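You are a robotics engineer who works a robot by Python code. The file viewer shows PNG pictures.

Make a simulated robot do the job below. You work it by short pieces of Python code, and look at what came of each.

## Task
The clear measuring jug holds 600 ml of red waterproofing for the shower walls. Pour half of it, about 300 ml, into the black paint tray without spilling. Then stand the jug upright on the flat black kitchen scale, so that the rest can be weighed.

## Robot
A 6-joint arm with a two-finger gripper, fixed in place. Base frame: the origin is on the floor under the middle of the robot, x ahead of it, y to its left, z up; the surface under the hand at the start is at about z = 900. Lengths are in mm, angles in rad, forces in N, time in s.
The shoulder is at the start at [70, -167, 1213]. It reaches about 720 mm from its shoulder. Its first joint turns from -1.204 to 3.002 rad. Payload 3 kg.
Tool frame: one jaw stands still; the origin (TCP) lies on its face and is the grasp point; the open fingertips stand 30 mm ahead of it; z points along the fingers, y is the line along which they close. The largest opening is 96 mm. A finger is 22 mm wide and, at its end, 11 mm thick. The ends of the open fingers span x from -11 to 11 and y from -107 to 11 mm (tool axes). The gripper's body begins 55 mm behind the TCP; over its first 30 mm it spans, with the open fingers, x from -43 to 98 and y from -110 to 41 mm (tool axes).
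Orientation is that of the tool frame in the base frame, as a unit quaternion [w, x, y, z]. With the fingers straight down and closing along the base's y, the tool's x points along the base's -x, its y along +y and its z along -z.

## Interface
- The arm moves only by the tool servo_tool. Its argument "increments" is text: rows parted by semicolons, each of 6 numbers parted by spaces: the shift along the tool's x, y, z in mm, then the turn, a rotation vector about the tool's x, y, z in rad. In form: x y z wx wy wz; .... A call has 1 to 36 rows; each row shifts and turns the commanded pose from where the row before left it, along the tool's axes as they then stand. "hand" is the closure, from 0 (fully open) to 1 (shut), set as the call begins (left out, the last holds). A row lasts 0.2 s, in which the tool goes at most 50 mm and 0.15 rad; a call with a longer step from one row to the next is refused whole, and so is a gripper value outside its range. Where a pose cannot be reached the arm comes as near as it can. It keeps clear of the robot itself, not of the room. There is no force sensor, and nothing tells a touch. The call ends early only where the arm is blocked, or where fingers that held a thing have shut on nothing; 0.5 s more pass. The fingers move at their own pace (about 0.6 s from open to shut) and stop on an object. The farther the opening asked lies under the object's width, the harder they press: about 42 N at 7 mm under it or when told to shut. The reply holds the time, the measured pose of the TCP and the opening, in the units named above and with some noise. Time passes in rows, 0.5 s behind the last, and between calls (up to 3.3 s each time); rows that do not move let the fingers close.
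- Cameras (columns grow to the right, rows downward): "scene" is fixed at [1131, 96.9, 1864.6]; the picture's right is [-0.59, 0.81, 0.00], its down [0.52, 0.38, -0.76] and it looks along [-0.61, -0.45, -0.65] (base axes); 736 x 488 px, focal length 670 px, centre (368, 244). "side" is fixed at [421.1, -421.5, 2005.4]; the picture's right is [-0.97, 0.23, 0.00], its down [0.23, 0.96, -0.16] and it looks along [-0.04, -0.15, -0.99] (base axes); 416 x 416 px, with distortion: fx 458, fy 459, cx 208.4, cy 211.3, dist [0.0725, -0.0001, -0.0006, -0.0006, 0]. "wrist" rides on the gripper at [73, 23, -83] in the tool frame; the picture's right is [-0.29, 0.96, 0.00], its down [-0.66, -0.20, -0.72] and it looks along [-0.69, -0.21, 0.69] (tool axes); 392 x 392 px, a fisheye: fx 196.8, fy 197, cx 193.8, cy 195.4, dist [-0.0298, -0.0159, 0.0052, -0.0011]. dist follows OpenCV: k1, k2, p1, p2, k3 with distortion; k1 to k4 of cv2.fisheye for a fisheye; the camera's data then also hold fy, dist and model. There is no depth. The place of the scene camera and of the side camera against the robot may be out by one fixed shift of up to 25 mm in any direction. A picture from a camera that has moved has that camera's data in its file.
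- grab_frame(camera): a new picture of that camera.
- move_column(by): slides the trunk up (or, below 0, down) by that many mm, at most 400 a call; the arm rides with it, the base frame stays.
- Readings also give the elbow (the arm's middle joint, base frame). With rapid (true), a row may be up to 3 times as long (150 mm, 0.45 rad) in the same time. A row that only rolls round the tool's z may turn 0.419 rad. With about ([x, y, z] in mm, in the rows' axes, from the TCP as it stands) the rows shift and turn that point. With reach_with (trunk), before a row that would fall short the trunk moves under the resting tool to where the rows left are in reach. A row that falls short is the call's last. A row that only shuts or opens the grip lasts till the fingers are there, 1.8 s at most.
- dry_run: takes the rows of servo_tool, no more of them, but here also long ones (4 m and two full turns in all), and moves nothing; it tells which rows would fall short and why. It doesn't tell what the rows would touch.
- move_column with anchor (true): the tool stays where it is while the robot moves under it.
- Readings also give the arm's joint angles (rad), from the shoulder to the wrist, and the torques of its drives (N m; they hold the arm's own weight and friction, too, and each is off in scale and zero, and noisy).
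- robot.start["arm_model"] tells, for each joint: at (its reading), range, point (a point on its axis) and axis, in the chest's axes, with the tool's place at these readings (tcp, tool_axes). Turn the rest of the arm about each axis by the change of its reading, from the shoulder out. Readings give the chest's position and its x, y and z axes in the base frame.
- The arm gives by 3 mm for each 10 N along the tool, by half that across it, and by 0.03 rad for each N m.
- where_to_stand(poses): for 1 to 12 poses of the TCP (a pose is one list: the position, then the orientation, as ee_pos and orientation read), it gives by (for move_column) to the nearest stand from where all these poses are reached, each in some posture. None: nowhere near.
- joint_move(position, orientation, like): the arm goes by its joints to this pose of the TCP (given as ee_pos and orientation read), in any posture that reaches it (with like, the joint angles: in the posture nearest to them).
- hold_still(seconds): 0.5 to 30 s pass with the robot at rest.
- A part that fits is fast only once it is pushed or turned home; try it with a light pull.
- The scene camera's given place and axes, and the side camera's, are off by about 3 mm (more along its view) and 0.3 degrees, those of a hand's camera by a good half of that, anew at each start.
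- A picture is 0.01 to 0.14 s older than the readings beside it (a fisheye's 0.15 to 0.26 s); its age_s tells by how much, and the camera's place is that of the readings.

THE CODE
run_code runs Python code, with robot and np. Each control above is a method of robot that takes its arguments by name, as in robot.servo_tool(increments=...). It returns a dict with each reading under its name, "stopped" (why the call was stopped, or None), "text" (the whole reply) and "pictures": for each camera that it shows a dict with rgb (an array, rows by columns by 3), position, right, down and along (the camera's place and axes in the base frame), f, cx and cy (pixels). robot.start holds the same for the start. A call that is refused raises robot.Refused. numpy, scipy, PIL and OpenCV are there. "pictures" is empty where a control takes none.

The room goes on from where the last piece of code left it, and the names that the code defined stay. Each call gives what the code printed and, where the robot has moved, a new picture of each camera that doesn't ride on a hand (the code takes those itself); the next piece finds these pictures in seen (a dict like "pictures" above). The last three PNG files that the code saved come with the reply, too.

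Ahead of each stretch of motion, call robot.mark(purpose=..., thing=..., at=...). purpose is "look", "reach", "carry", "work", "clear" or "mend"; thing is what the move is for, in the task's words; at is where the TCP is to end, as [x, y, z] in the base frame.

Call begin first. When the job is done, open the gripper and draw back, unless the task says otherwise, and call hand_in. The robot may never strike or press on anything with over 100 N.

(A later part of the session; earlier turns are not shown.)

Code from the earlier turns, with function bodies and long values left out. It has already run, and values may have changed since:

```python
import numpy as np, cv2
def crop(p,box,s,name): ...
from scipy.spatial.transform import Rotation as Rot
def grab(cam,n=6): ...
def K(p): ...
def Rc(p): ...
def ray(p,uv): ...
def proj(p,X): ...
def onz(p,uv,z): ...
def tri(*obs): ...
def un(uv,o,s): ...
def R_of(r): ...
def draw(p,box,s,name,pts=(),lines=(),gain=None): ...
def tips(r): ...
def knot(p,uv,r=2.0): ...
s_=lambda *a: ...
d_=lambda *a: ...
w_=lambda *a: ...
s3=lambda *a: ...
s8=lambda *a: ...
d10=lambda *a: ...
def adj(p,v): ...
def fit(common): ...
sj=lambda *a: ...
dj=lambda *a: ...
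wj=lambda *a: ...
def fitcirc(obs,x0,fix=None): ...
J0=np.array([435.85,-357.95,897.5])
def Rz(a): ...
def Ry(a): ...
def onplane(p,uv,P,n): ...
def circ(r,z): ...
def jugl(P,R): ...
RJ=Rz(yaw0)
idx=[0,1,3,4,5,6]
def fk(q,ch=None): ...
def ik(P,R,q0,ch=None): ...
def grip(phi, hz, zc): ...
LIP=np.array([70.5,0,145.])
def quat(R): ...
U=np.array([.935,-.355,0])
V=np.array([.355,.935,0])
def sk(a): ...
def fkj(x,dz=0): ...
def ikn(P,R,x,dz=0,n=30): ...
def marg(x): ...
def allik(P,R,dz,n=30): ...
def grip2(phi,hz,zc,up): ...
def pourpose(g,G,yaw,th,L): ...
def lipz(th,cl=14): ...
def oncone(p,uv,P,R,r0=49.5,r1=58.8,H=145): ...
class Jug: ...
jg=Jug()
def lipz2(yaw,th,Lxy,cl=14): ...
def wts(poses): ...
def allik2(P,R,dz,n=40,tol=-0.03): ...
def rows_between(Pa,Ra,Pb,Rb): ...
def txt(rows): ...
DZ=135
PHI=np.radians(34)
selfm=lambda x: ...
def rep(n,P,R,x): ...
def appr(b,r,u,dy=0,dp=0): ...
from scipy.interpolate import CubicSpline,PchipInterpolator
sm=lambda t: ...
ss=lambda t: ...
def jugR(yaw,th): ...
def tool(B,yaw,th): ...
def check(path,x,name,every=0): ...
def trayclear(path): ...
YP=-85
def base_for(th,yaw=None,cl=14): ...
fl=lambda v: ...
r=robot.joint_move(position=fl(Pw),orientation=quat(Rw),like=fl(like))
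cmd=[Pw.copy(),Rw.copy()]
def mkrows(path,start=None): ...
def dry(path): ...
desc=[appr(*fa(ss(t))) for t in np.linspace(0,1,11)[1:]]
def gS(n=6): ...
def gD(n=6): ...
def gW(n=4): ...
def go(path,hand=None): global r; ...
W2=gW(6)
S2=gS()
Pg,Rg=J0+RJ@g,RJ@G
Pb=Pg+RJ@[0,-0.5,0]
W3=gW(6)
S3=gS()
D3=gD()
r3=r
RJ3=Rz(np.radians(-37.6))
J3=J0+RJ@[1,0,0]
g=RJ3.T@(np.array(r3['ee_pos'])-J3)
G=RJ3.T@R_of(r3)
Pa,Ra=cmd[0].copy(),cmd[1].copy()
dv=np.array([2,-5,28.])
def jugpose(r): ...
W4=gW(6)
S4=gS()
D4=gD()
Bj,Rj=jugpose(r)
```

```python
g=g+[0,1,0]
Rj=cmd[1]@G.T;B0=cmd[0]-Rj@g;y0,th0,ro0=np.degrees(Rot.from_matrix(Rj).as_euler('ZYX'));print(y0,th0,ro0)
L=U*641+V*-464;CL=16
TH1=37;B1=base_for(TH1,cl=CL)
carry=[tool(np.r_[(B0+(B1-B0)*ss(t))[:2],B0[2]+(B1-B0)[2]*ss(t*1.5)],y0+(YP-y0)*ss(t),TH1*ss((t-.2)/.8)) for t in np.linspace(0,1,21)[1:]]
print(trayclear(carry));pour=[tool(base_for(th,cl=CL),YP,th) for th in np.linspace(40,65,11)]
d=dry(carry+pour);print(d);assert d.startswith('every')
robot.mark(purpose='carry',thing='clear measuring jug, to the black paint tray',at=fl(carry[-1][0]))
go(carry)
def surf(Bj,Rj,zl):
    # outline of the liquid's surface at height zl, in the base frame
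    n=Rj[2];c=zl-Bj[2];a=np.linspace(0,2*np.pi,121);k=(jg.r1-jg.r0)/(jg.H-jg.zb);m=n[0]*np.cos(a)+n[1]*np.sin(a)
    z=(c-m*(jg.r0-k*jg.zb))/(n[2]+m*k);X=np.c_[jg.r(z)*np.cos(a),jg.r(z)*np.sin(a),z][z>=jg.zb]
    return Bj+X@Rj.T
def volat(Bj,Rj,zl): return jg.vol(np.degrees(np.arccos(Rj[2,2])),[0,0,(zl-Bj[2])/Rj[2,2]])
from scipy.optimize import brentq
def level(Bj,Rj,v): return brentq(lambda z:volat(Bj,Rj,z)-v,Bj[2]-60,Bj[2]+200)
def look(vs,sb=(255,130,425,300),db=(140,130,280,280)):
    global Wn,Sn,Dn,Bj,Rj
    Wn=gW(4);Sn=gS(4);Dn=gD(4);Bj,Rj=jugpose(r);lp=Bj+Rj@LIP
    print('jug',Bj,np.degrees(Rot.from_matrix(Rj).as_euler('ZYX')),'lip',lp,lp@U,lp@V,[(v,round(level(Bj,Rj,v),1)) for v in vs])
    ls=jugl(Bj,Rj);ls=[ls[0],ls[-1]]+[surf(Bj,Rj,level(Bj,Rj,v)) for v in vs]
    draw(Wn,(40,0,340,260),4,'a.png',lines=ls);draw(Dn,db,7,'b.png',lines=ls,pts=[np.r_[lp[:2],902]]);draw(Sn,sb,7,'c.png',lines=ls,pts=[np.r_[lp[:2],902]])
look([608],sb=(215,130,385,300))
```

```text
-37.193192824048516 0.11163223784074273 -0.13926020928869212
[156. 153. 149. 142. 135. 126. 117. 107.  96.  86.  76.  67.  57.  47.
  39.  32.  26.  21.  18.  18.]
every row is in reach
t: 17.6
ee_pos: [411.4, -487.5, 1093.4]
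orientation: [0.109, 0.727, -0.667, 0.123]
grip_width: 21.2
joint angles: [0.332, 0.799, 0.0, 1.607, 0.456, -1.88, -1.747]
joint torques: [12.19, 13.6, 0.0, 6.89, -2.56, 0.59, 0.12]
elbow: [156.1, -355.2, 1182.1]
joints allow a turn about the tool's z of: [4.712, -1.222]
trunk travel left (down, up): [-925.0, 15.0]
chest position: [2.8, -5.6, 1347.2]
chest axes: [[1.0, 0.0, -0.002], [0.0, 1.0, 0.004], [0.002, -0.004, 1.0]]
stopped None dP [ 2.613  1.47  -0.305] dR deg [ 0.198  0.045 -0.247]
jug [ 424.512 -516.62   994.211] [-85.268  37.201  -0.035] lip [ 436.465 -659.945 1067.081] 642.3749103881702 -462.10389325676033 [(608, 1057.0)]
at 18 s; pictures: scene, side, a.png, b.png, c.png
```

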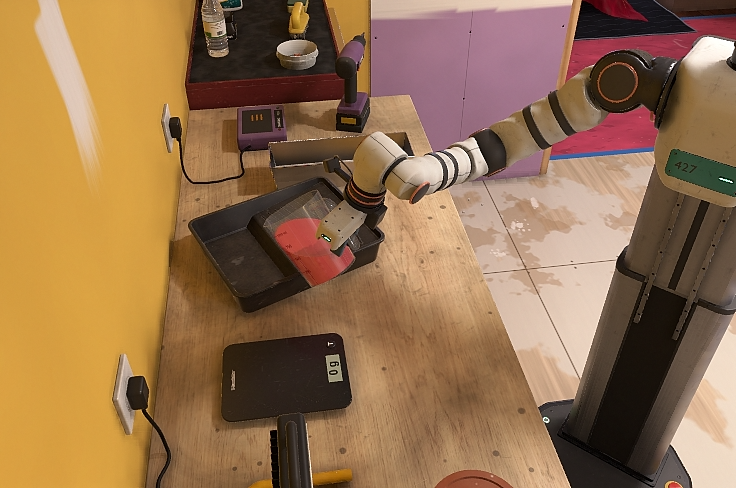

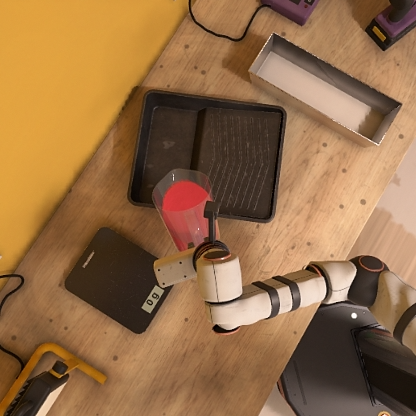

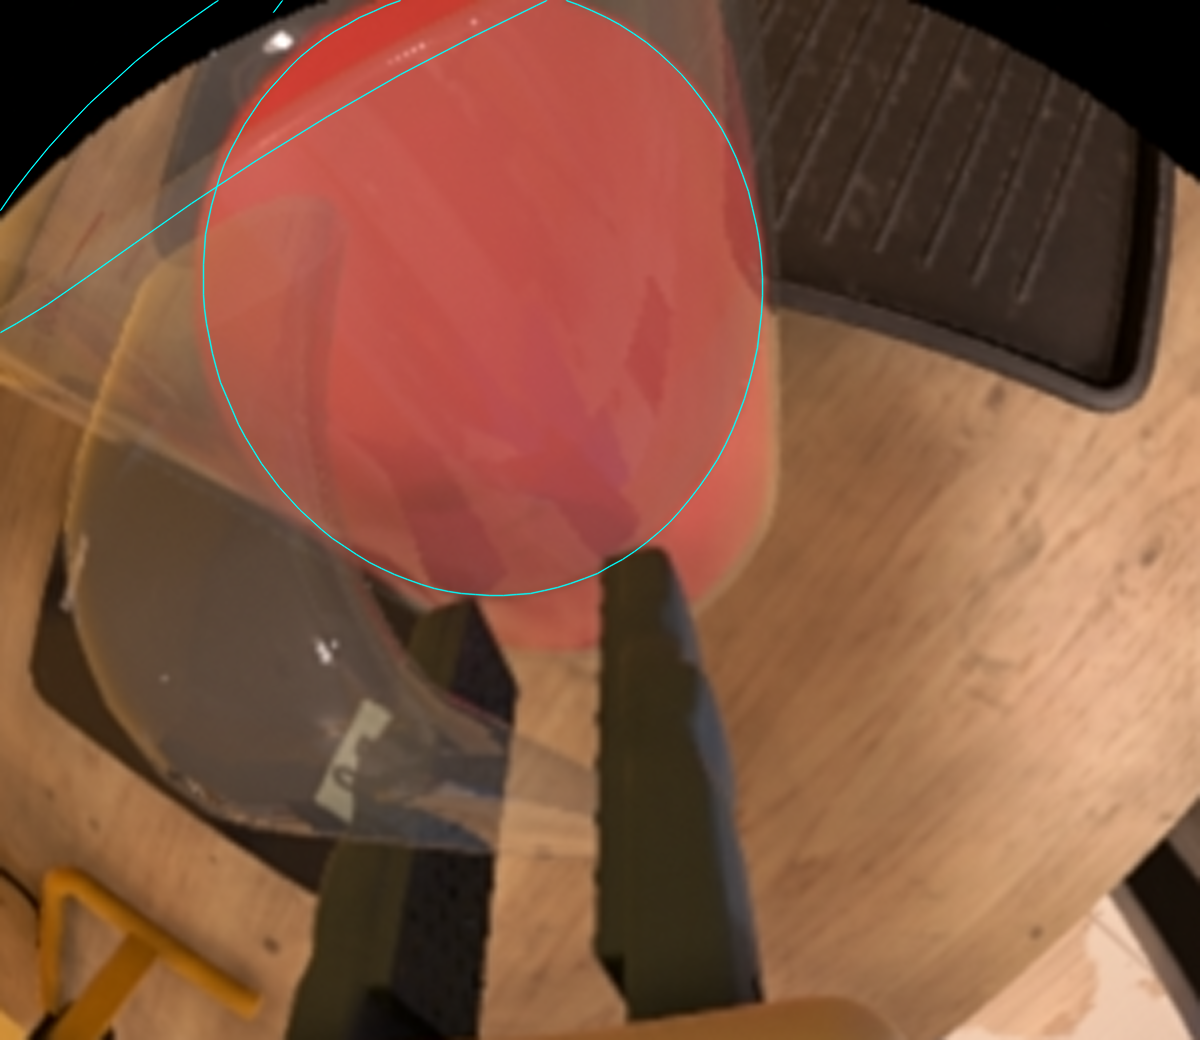

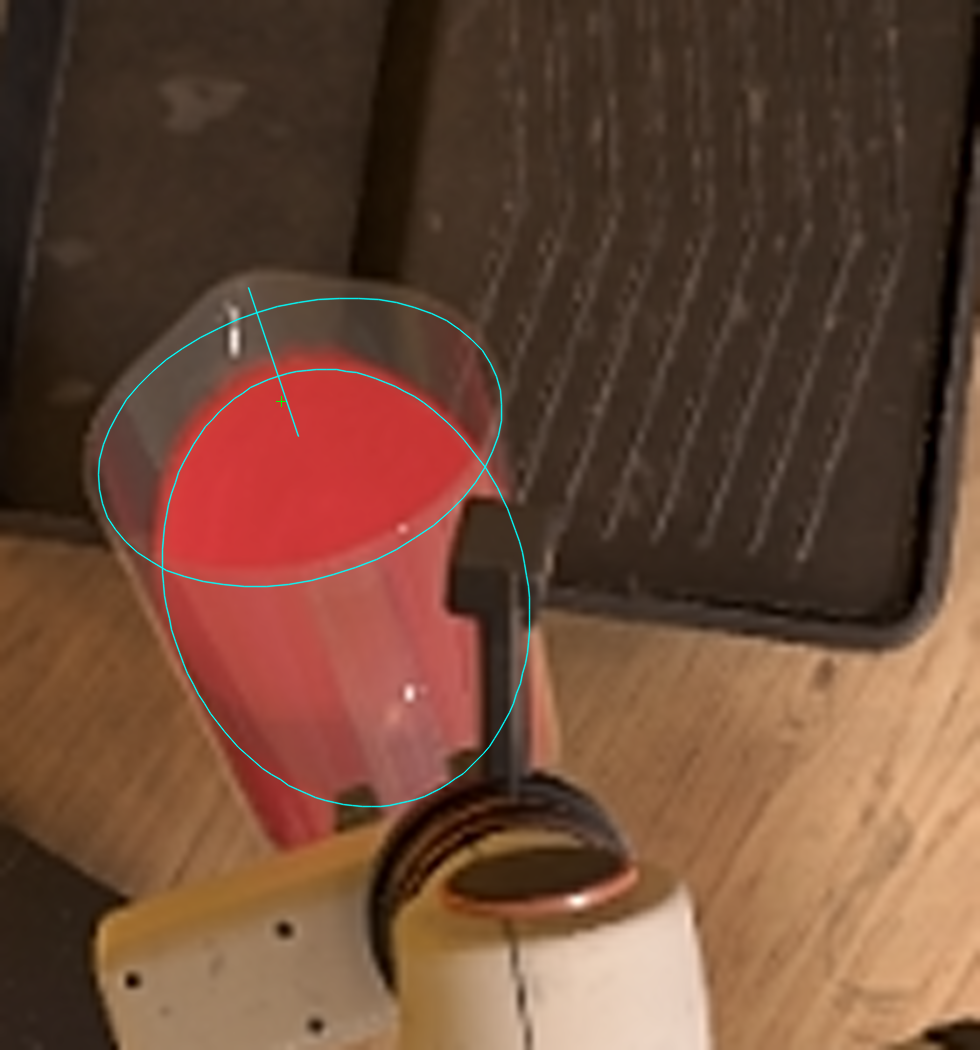

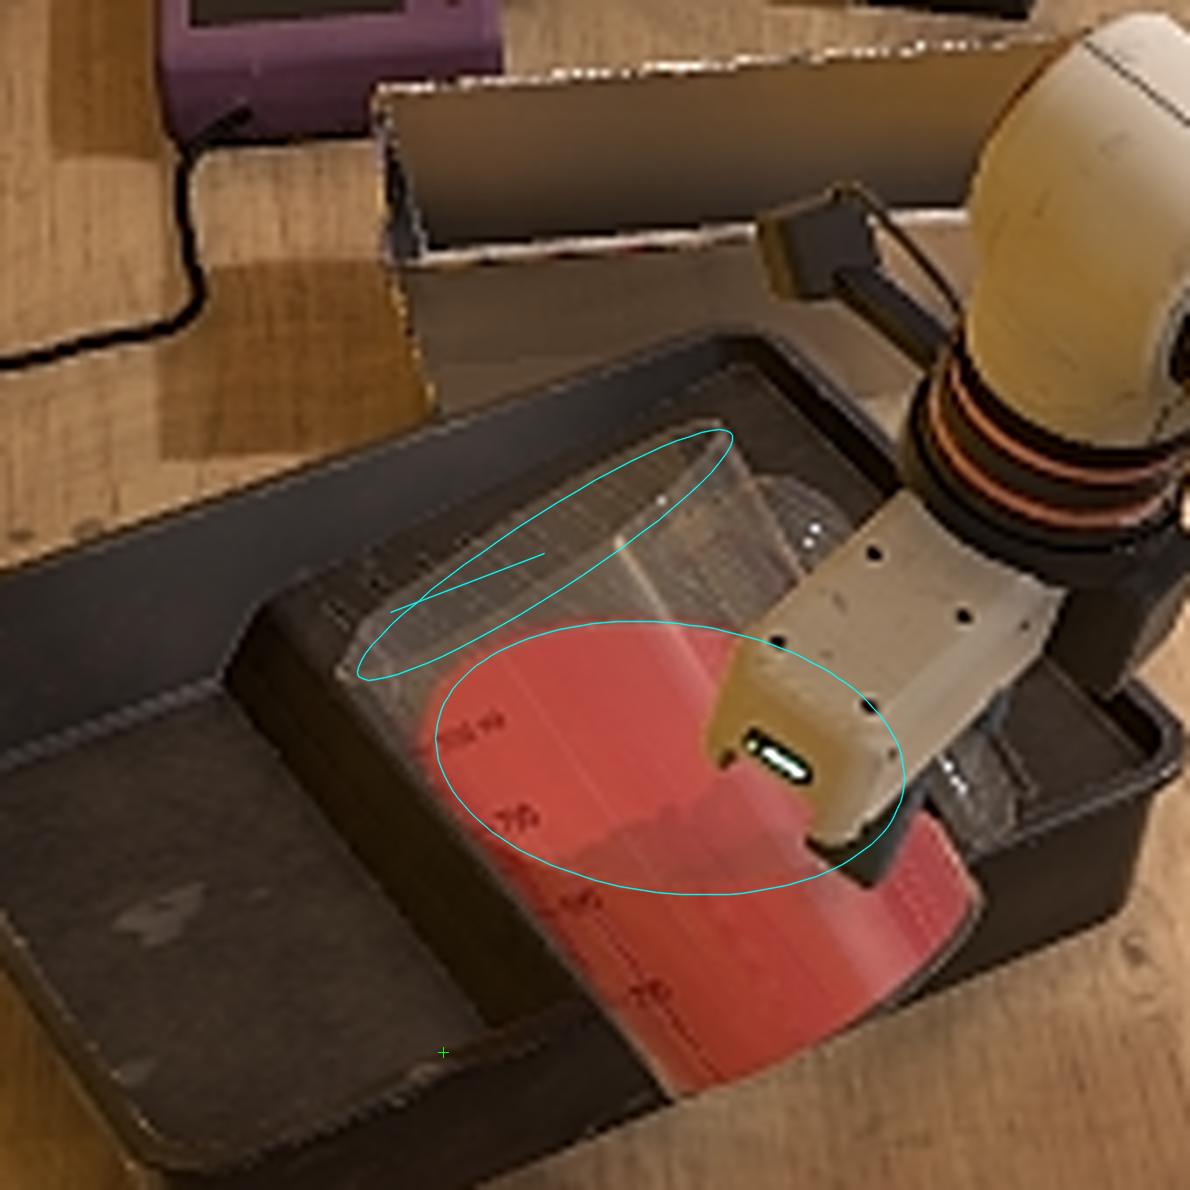

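```python
W5,S5,D5,r5=Wn,Sn,Dn,r
ths=PchipInterpolator([0,1,6,17,19],[37,37.5,43.5,52.2,53])(np.arange(1,20))
path=[tool(base_for(t,cl=CL),YP,t) for t in ths]
robot.mark(purpose='work',thing='pour half of the red waterproofing into the black paint tray',at=fl(path[-1][0]))
go(path)
look([400,500],sb=(205,140,375,310))
```

```text
t: 22.5
ee_pos: [411.4, -504.8, 1095.9]
orientation: [0.016, 0.736, -0.676, 0.021]
grip_width: 21.2
joint angles: [0.499, 0.88, 0.0, 1.353, 0.75, -1.904, -1.852]
joint torques: [13.49, 12.85, -0.06, 6.4, -1.81, 0.43, -0.02]
elbow: [173.3, -370.8, 1214.7]
joints allow a turn about the tool's z of: [4.887, -1.047]
trunk travel left (down, up): [-925.0, 15.0]
chest position: [1.8, -4.8, 1348.1]
chest axes: [[1.0, 0.0, -0.0015], [0.0, 1.0, 0.0043], [0.0015, -0.0043, 1.0]]
stopped None dP [ 1.408 -2.057  0.546] dR deg [ 0.088  0.128 -0.252]
jug [ 421.996 -505.712  992.241] [-85.412  53.098  -0.2  ] lip [ 435.163 -663.446 1022.928] 642.4010501736645 -465.8394406617861 [(400, 1023.4), (500, 1030.8)]
at 23 s; pictures: scene, side, a.png, b.png, c.png
```

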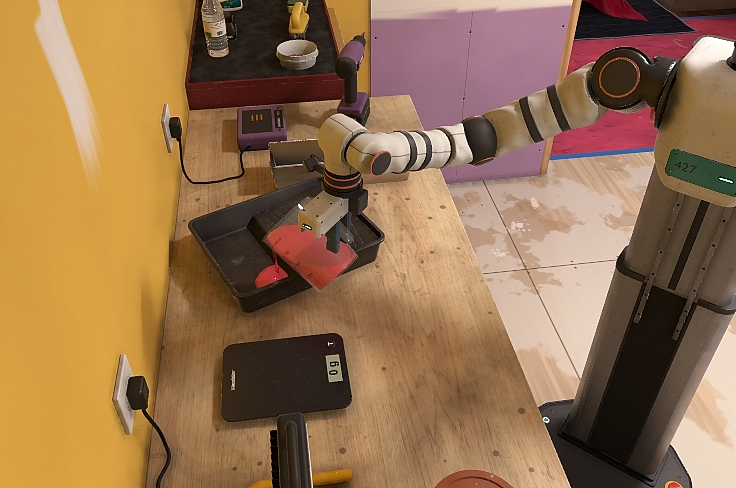

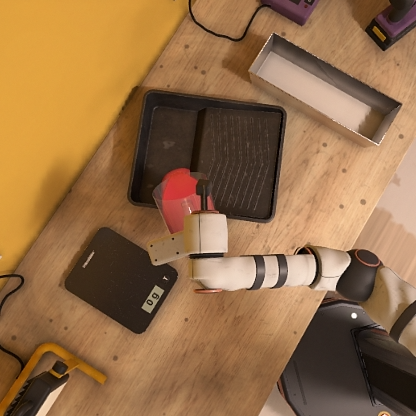

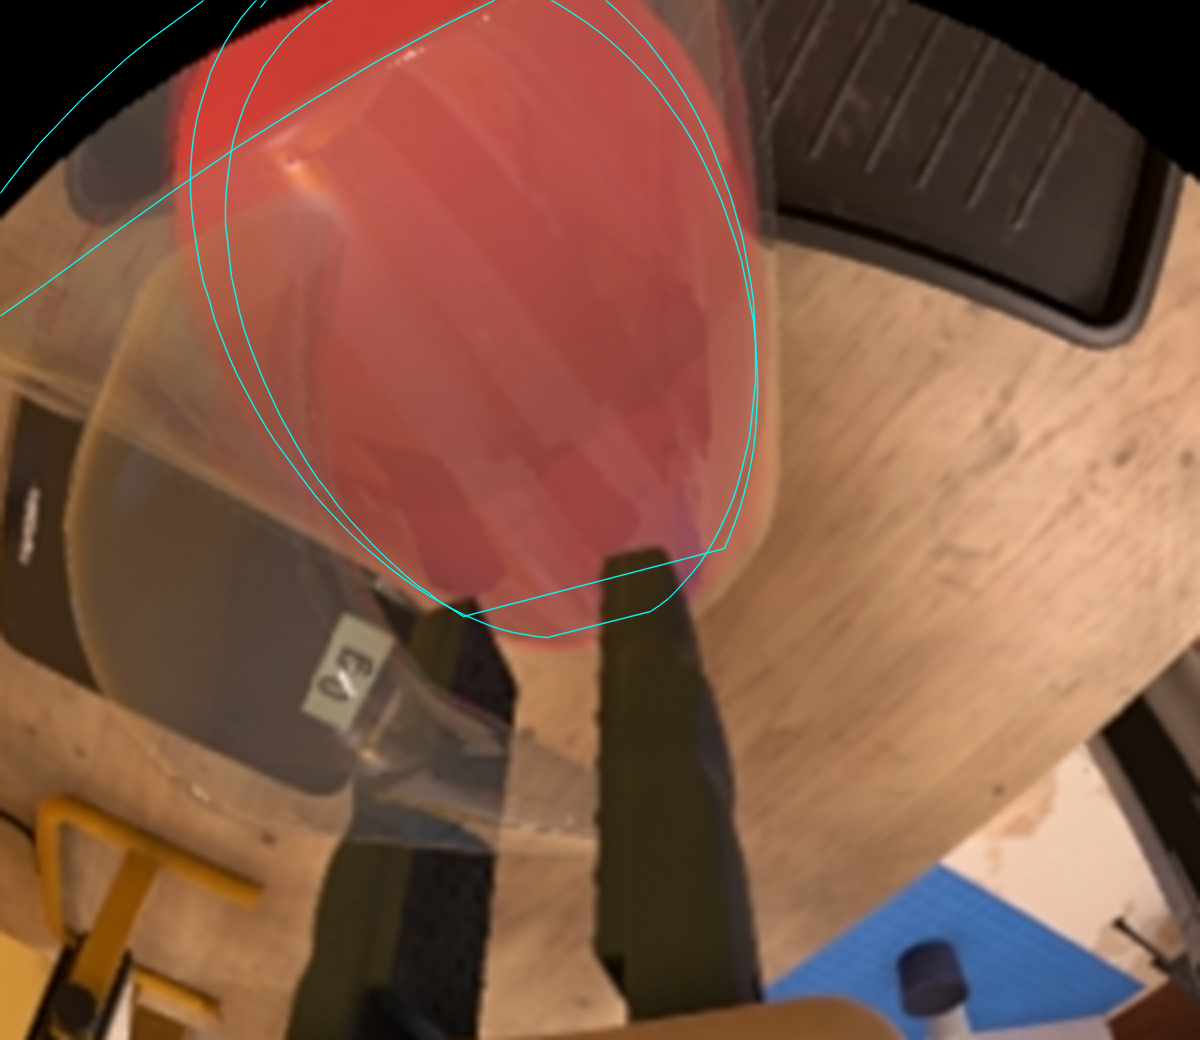

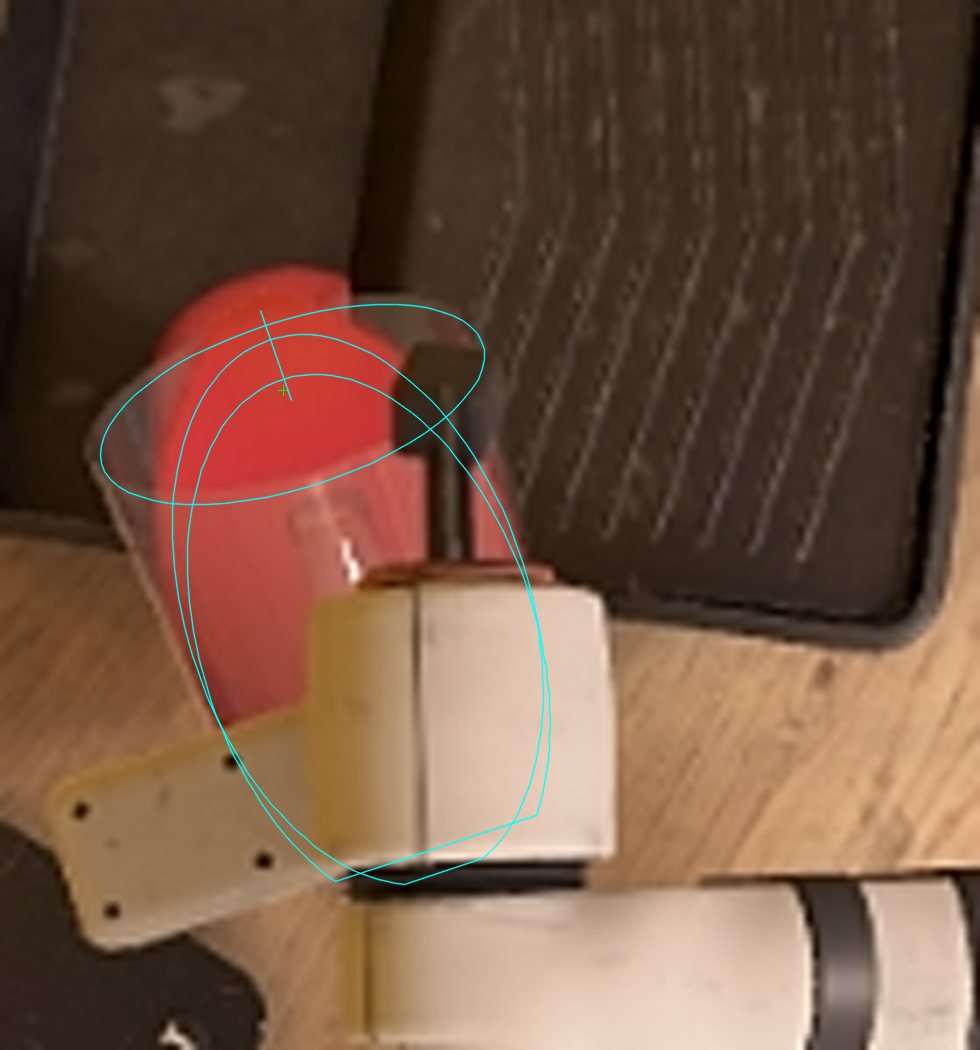

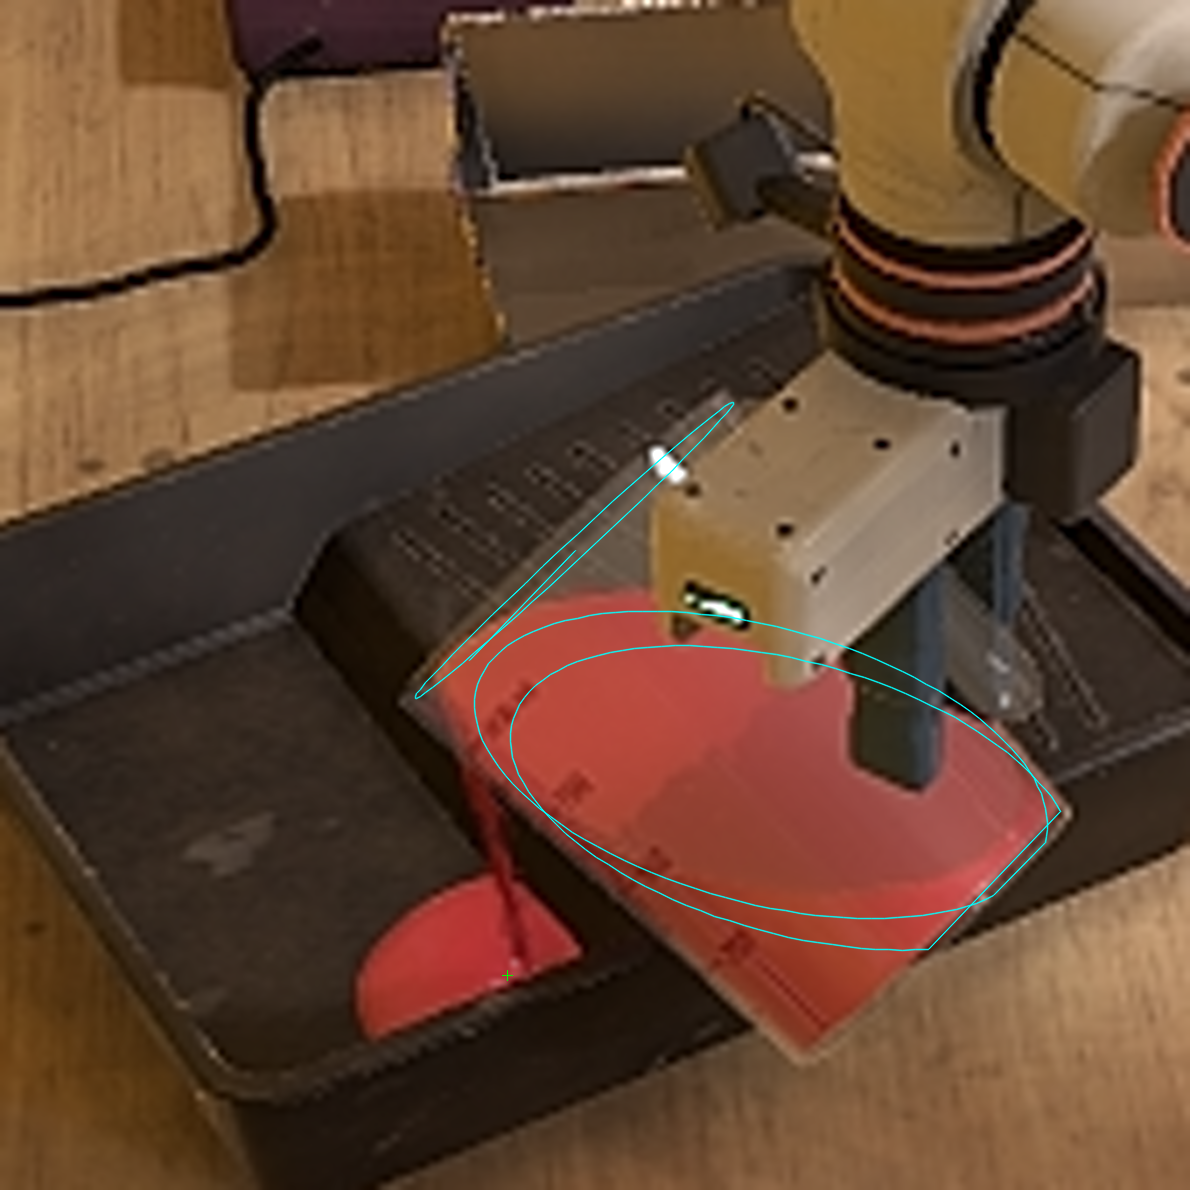

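```python
W6,S6,D6,r6=Wn,Sn,Dn,r
OFF=np.array([2.5,-3.5,0.5])
def jugpose(r): Rj=R_of(r)@G.T;return np.array(r['ee_pos'])-Rj@g+OFF,Rj
print({k:v for k,v in robot.grab_frame(camera='side').items() if k!='pictures'})
look([450,550],sb=(205,140,375,310))
```

```text
{'stopped': None, 'text': 'taken', 'taken': ''}
jug [ 424.496 -509.212  992.741] [-85.412  53.098  -0.2  ] lip [ 437.663 -666.946 1023.428] 645.9810501736646 -468.2244406617861 [(450, 1027.7), (550, 1034.8)]
at 26 s; pictures: a.png, b.png, c.png
```

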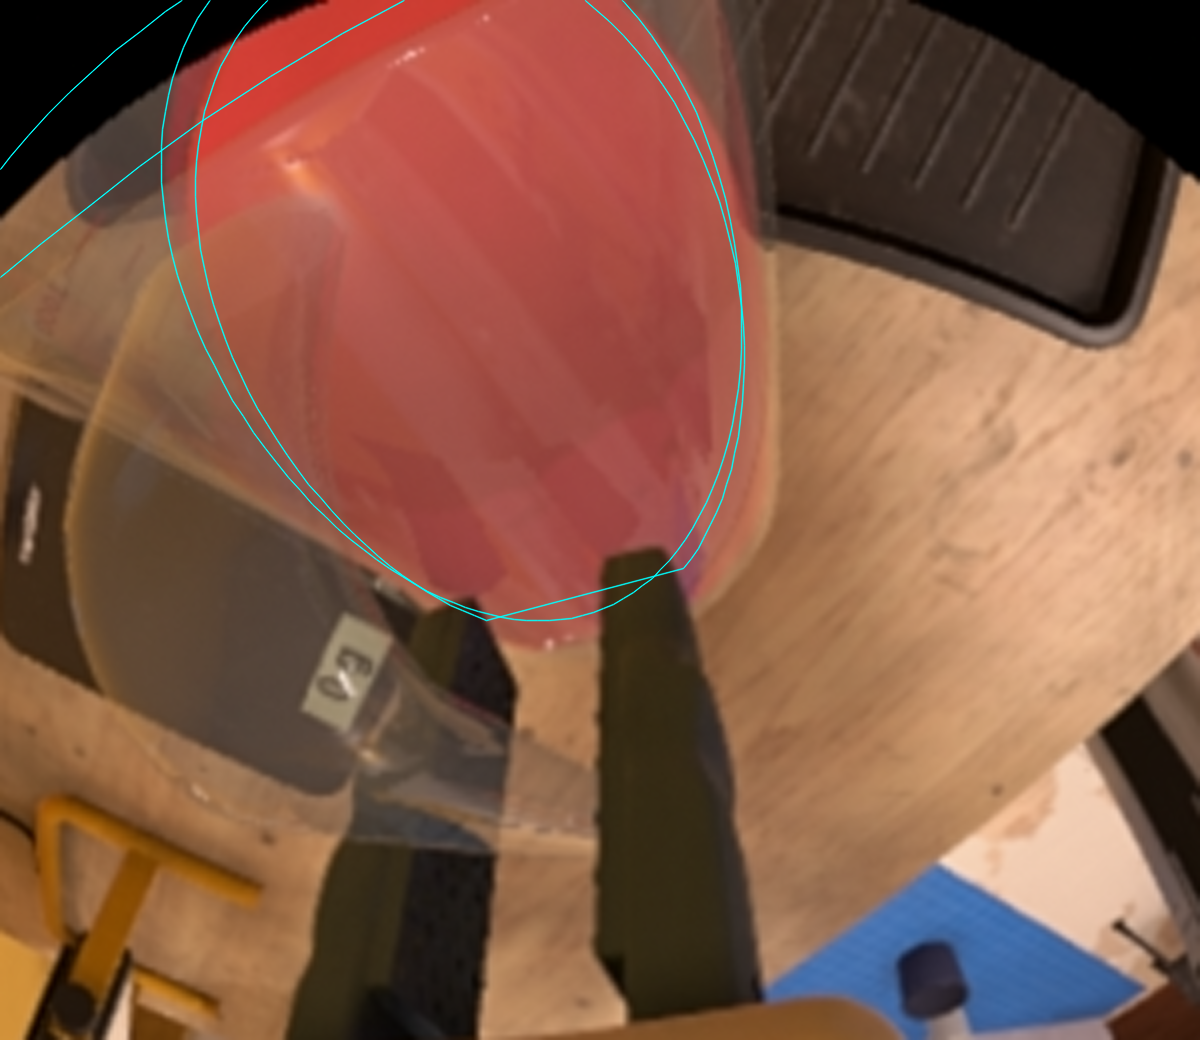

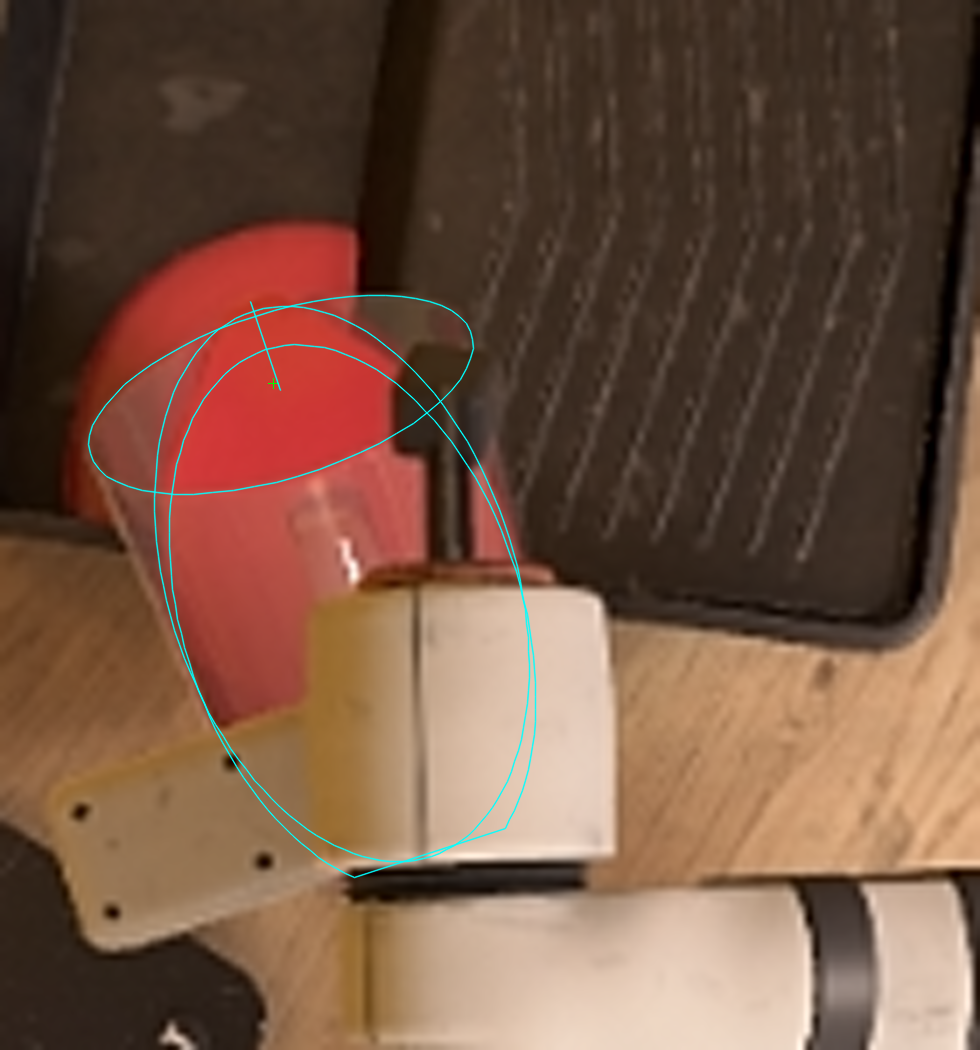

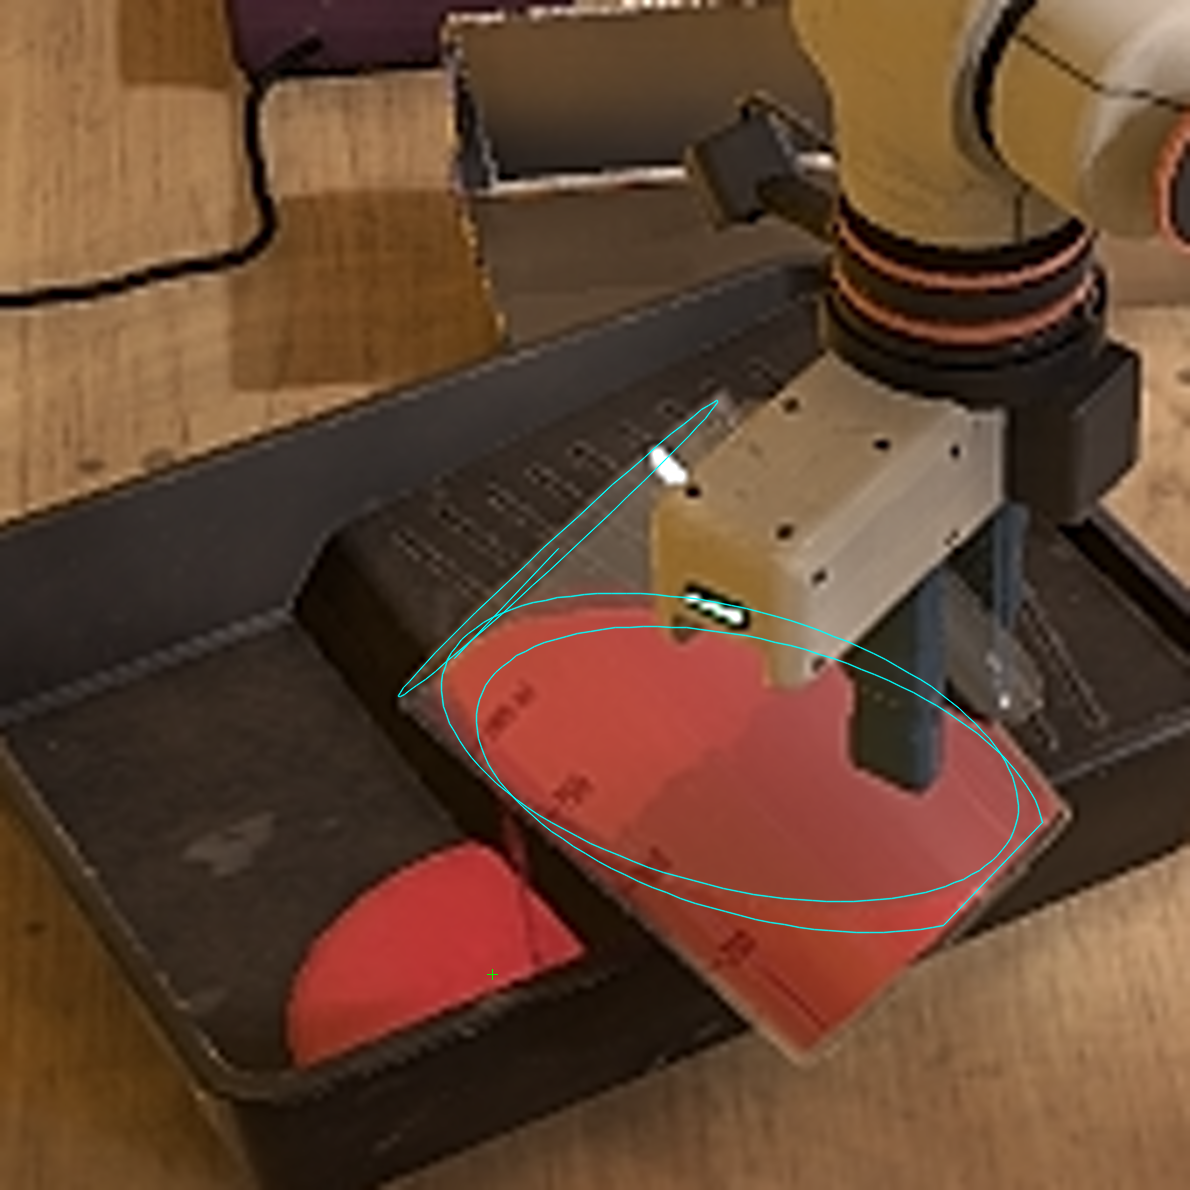

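```python
W7,S7,D7=Wn,Sn,Dn
xc=np.array(r['joint angles'])[idx]
tt=np.linspace(0,1,16)[1:];ths=53+9.7*(0.5*tt+0.5*ss(tt))
for ext in(12,8,4,0):
    EX=np.array([0.1,-1,0])*ext;Ls=L.copy();path=[]
    for t,th in zip(tt,ths):
        Lx=Ls+EX*ss(t*2);path.append(tool(Lx+[0,0,lipz2(YP,th,Lx,CL)]-jugR(YP,th)@LIP,YP,th))
    x,e,s,_=ikn(*path[-1],xc,DZ);print(ext,x,s,marg(x))
    if e<.1 and s>22 and marg(x)>.04 and dry(path).startswith('every'): break
L=Ls+EX;print(trayclear(path));TH=62.7
robot.mark(purpose='work',thing='pour half of the red waterproofing into the black paint tray',at=fl(path[-1][0]))
go(path)
look([300,400],sb=(205,140,375,310))
```

```text
12 [ 0.886  0.814  0.822  0.601 -1.907 -2.169] 24.81585197706744 0.09991028648618383
[19. 18. 18. 19. 18. 18. 18. 18. 19. 18. 18. 18. 18. 18. 19.]
t: 32.9
ee_pos: [415.0, -530.7, 1107.0]
orientation: [-0.04, 0.735, -0.675, -0.04]
grip_width: 21.2
joint angles: [0.843, 0.827, 0.0, 0.894, 0.639, -1.929, -2.128]
joint torques: [13.15, 9.89, -0.06, 7.3, -1.09, 0.32, -0.02]
elbow: [220.5, -358.8, 1247.6]
joints allow a turn about the tool's z of: [5.061, -0.873]
trunk travel left (down, up): [-925.0, 15.0]
chest position: [2.0, -4.5, 1348.1]
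chest axes: [[1.0, 0.0, -0.0017], [0.0, 1.0, 0.0041], [0.0017, -0.0041, 1.0]]
stopped None dP [ 2.541 -1.477 -1.212] dR deg [-0.116  0.128 -0.2  ]
jug [ 426.636 -518.041 1004.963] [-85.466  62.595  -0.299] lip [ 440.132 -678.652 1009.115] 652.4446252841192 -478.29287248336095 [(300, 1018.7), (400, 1026.0)]
at 33 s; pictures: scene, side, a.png, b.png, c.png
```

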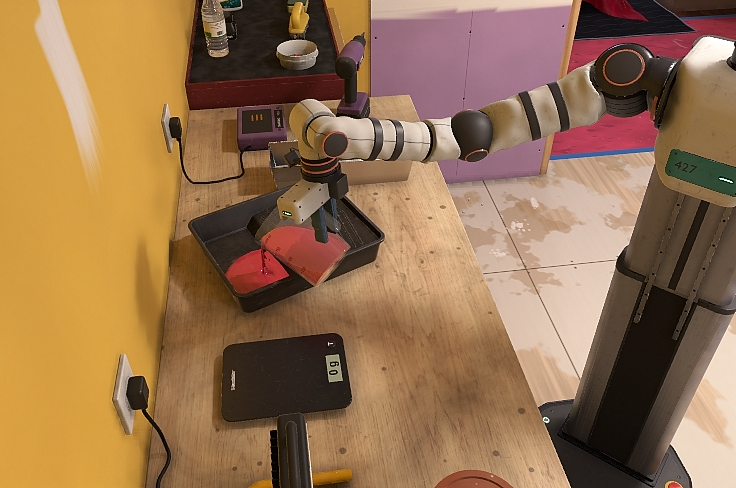

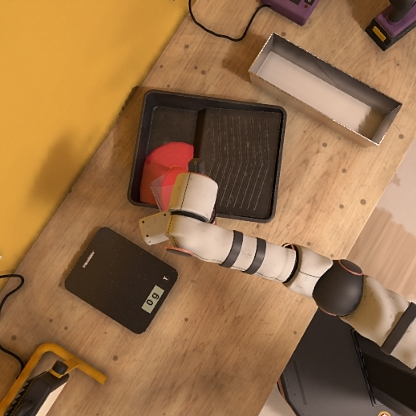

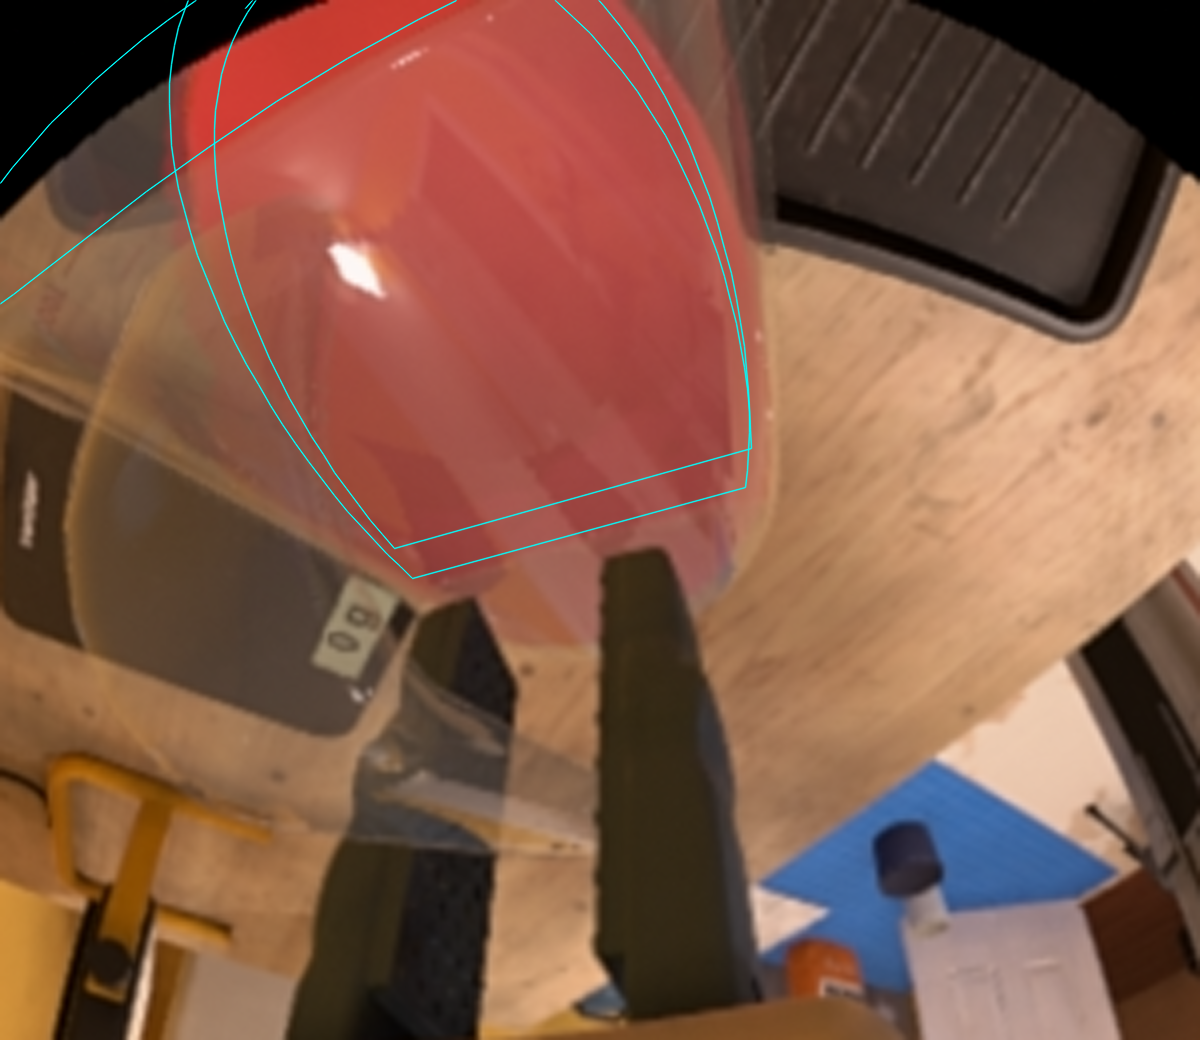

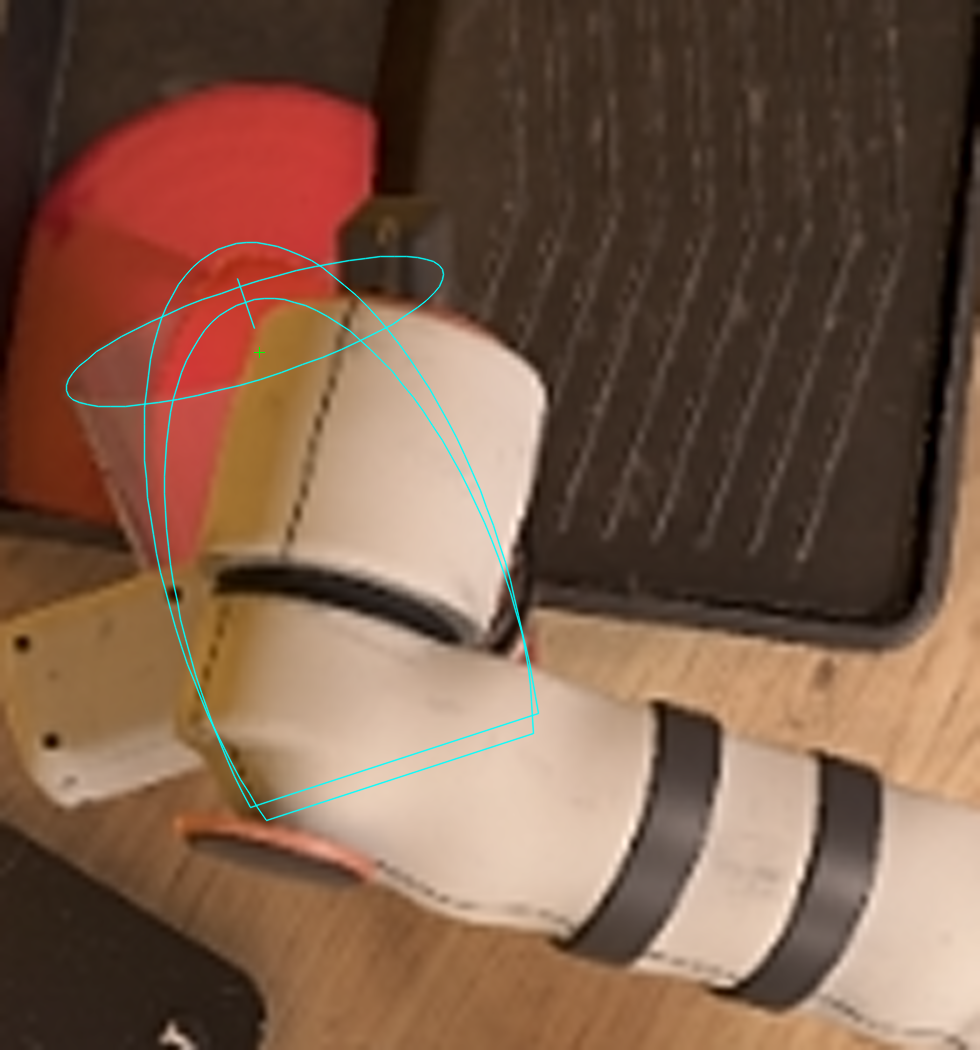

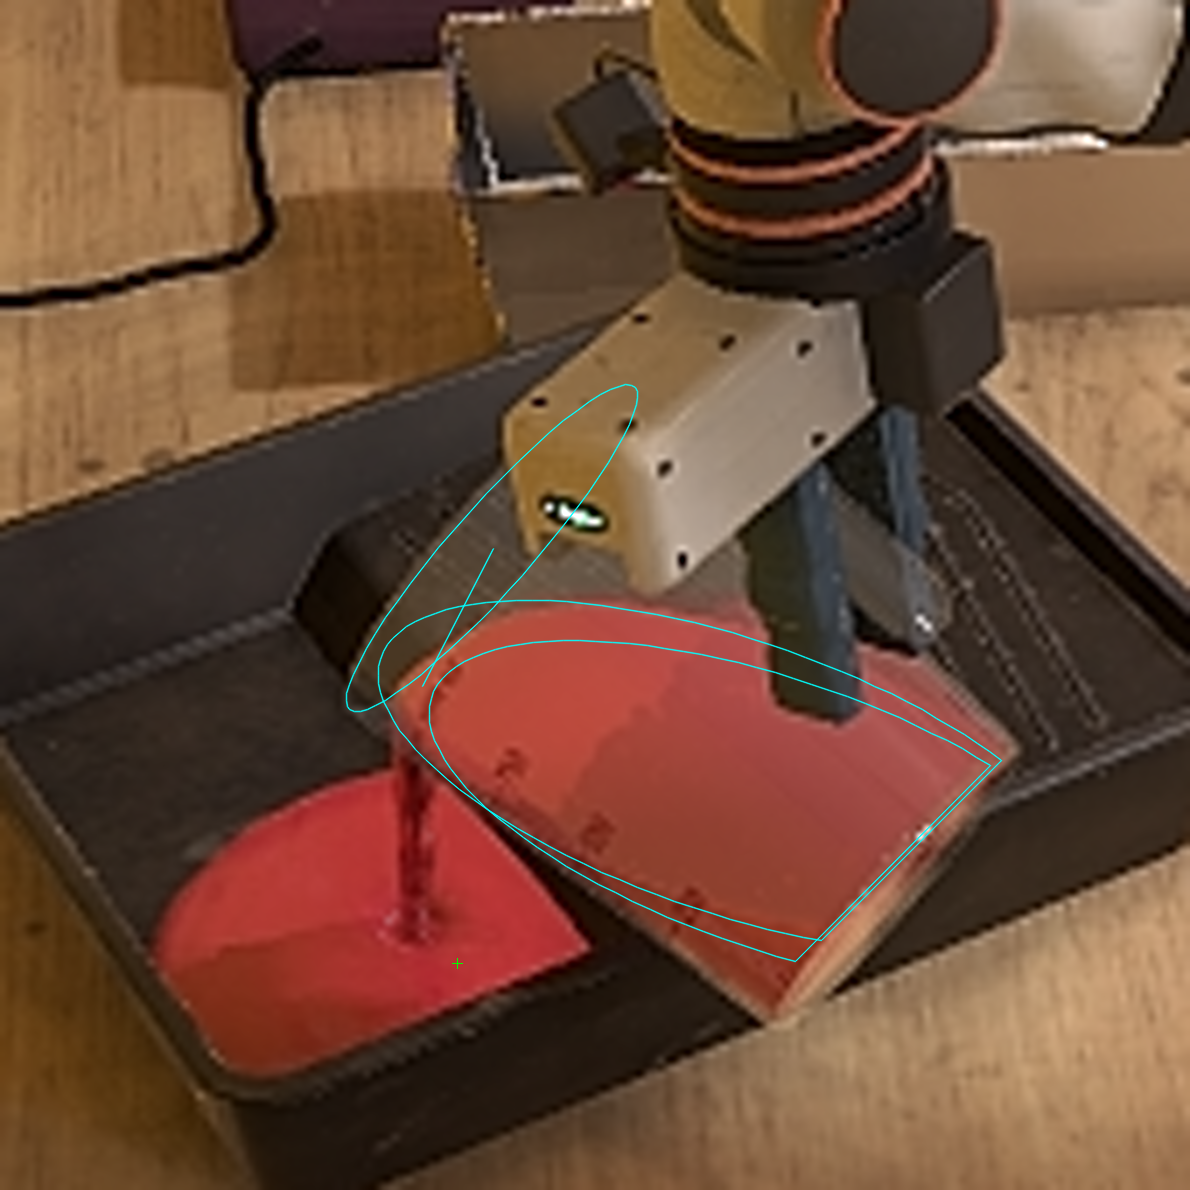

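```python
from scipy.ndimage import map_coordinates,gaussian_filter1d
W8,S8,r8=Wn,Sn,r
def edgepts(Bj,Rj,zl,zs,side):
    n=Rj[2];out=[]
    for z in zs:
        rr=jg.r(z);c=(zl-Bj[2]-n[2]*z)/(rr*np.hypot(n[0],n[1]));a=np.arctan2(n[1],n[0])-side*np.arccos(np.clip(c,-1,1))
        out.append([rr*np.cos(a),rr*np.sin(a),z])
    return Bj+np.array(out)@Rj.T
def measure(p,r,lo_,hi_,zs=np.linspace(95,122,15),side=-1):
    Bj,Rj=jugpose(r);vs=np.arange(lo_,hi_,4.);red=p['rgbf'][...,0]-p['rgbf'][...,1];f=[]
    for v in vs:
        uv=proj(p,edgepts(Bj,Rj,level(Bj,Rj,v),zs,side));f.append(map_coordinates(red,[uv[:,1],uv[:,0]],order=1).mean())
    d=-gaussian_filter1d(np.array(f),1.5,order=1);w=np.clip(d-.6*d.max(),0,None);return float((w*vs).sum()/w.sum())
c7,c8=measure(S7,r6,420,620),measure(S8,r8,260,470);print('earlier',c7,c8)
v=measure(gS(4),r,240,420);print('now',v)
ok=abs(c8-388)<25
if ok and v>318:
    add=min((v-310)/20,1.2);go([tool(base_for(TH+add*t,cl=CL),YP,TH+add*t) for t in(.5,1)]);TH+=add
    for i in range(5):
        v=measure(gS(4),r,240,420);print('now',v)
        if v<308:break
        r=robot.hold_still(seconds=0.6)
S9,W9,r9=gS(4),gW(4),r
tt=np.linspace(0,1,13)[1:];ths=TH+(37-TH)*(0.3*np.sin(tt*np.pi/2)+0.7*ss(tt))
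path=[tool(base_for(t,cl=CL),YP,t) for t in ths]
robot.mark(purpose='work',thing='tip the jug back to end the pour',at=fl(path[-1][0]))
go(path)
look([304],sb=(205,140,375,310));print(measure(Sn,r,220,400,zs=np.linspace(55,70,10)))
```

```text
earlier 467.7747600841431 416.02764288856366
now 334.0299191101068
t: 39.6
ee_pos: [410.9, -501.8, 1107.3]
orientation: [0.109, 0.726, -0.667, 0.123]
grip_width: 21.2
joint angles: [0.37, 0.836, 0.0, 1.569, 0.485, -1.885, -1.775]
joint torques: [12.08, 11.92, 0.14, 5.49, -1.94, 0.48, 0.03]
elbow: [160.2, -362.1, 1191.8]
joints allow a turn about the tool's z of: [4.712, -1.222]
trunk travel left (down, up): [-925.0, 15.0]
chest position: [1.9, -5.5, 1347.3]
chest axes: [[1.0, 0.0, -0.0013], [0.0, 1.0, 0.0035], [0.0013, -0.0035, 1.0]]
stopped None dP [ 0.913 -0.83   1.389] dR deg [ 0.185  0.03  -0.323]
jug [ 426.498 -534.459 1008.62 ] [-85.334  37.187  -0.018] lip [ 438.241 -677.784 1081.525] 650.368638898324 -478.1527888821662 [(304, 1042.4)]
272.6049459014916
at 40 s; pictures: scene, side, a.png, b.png, c.png
```

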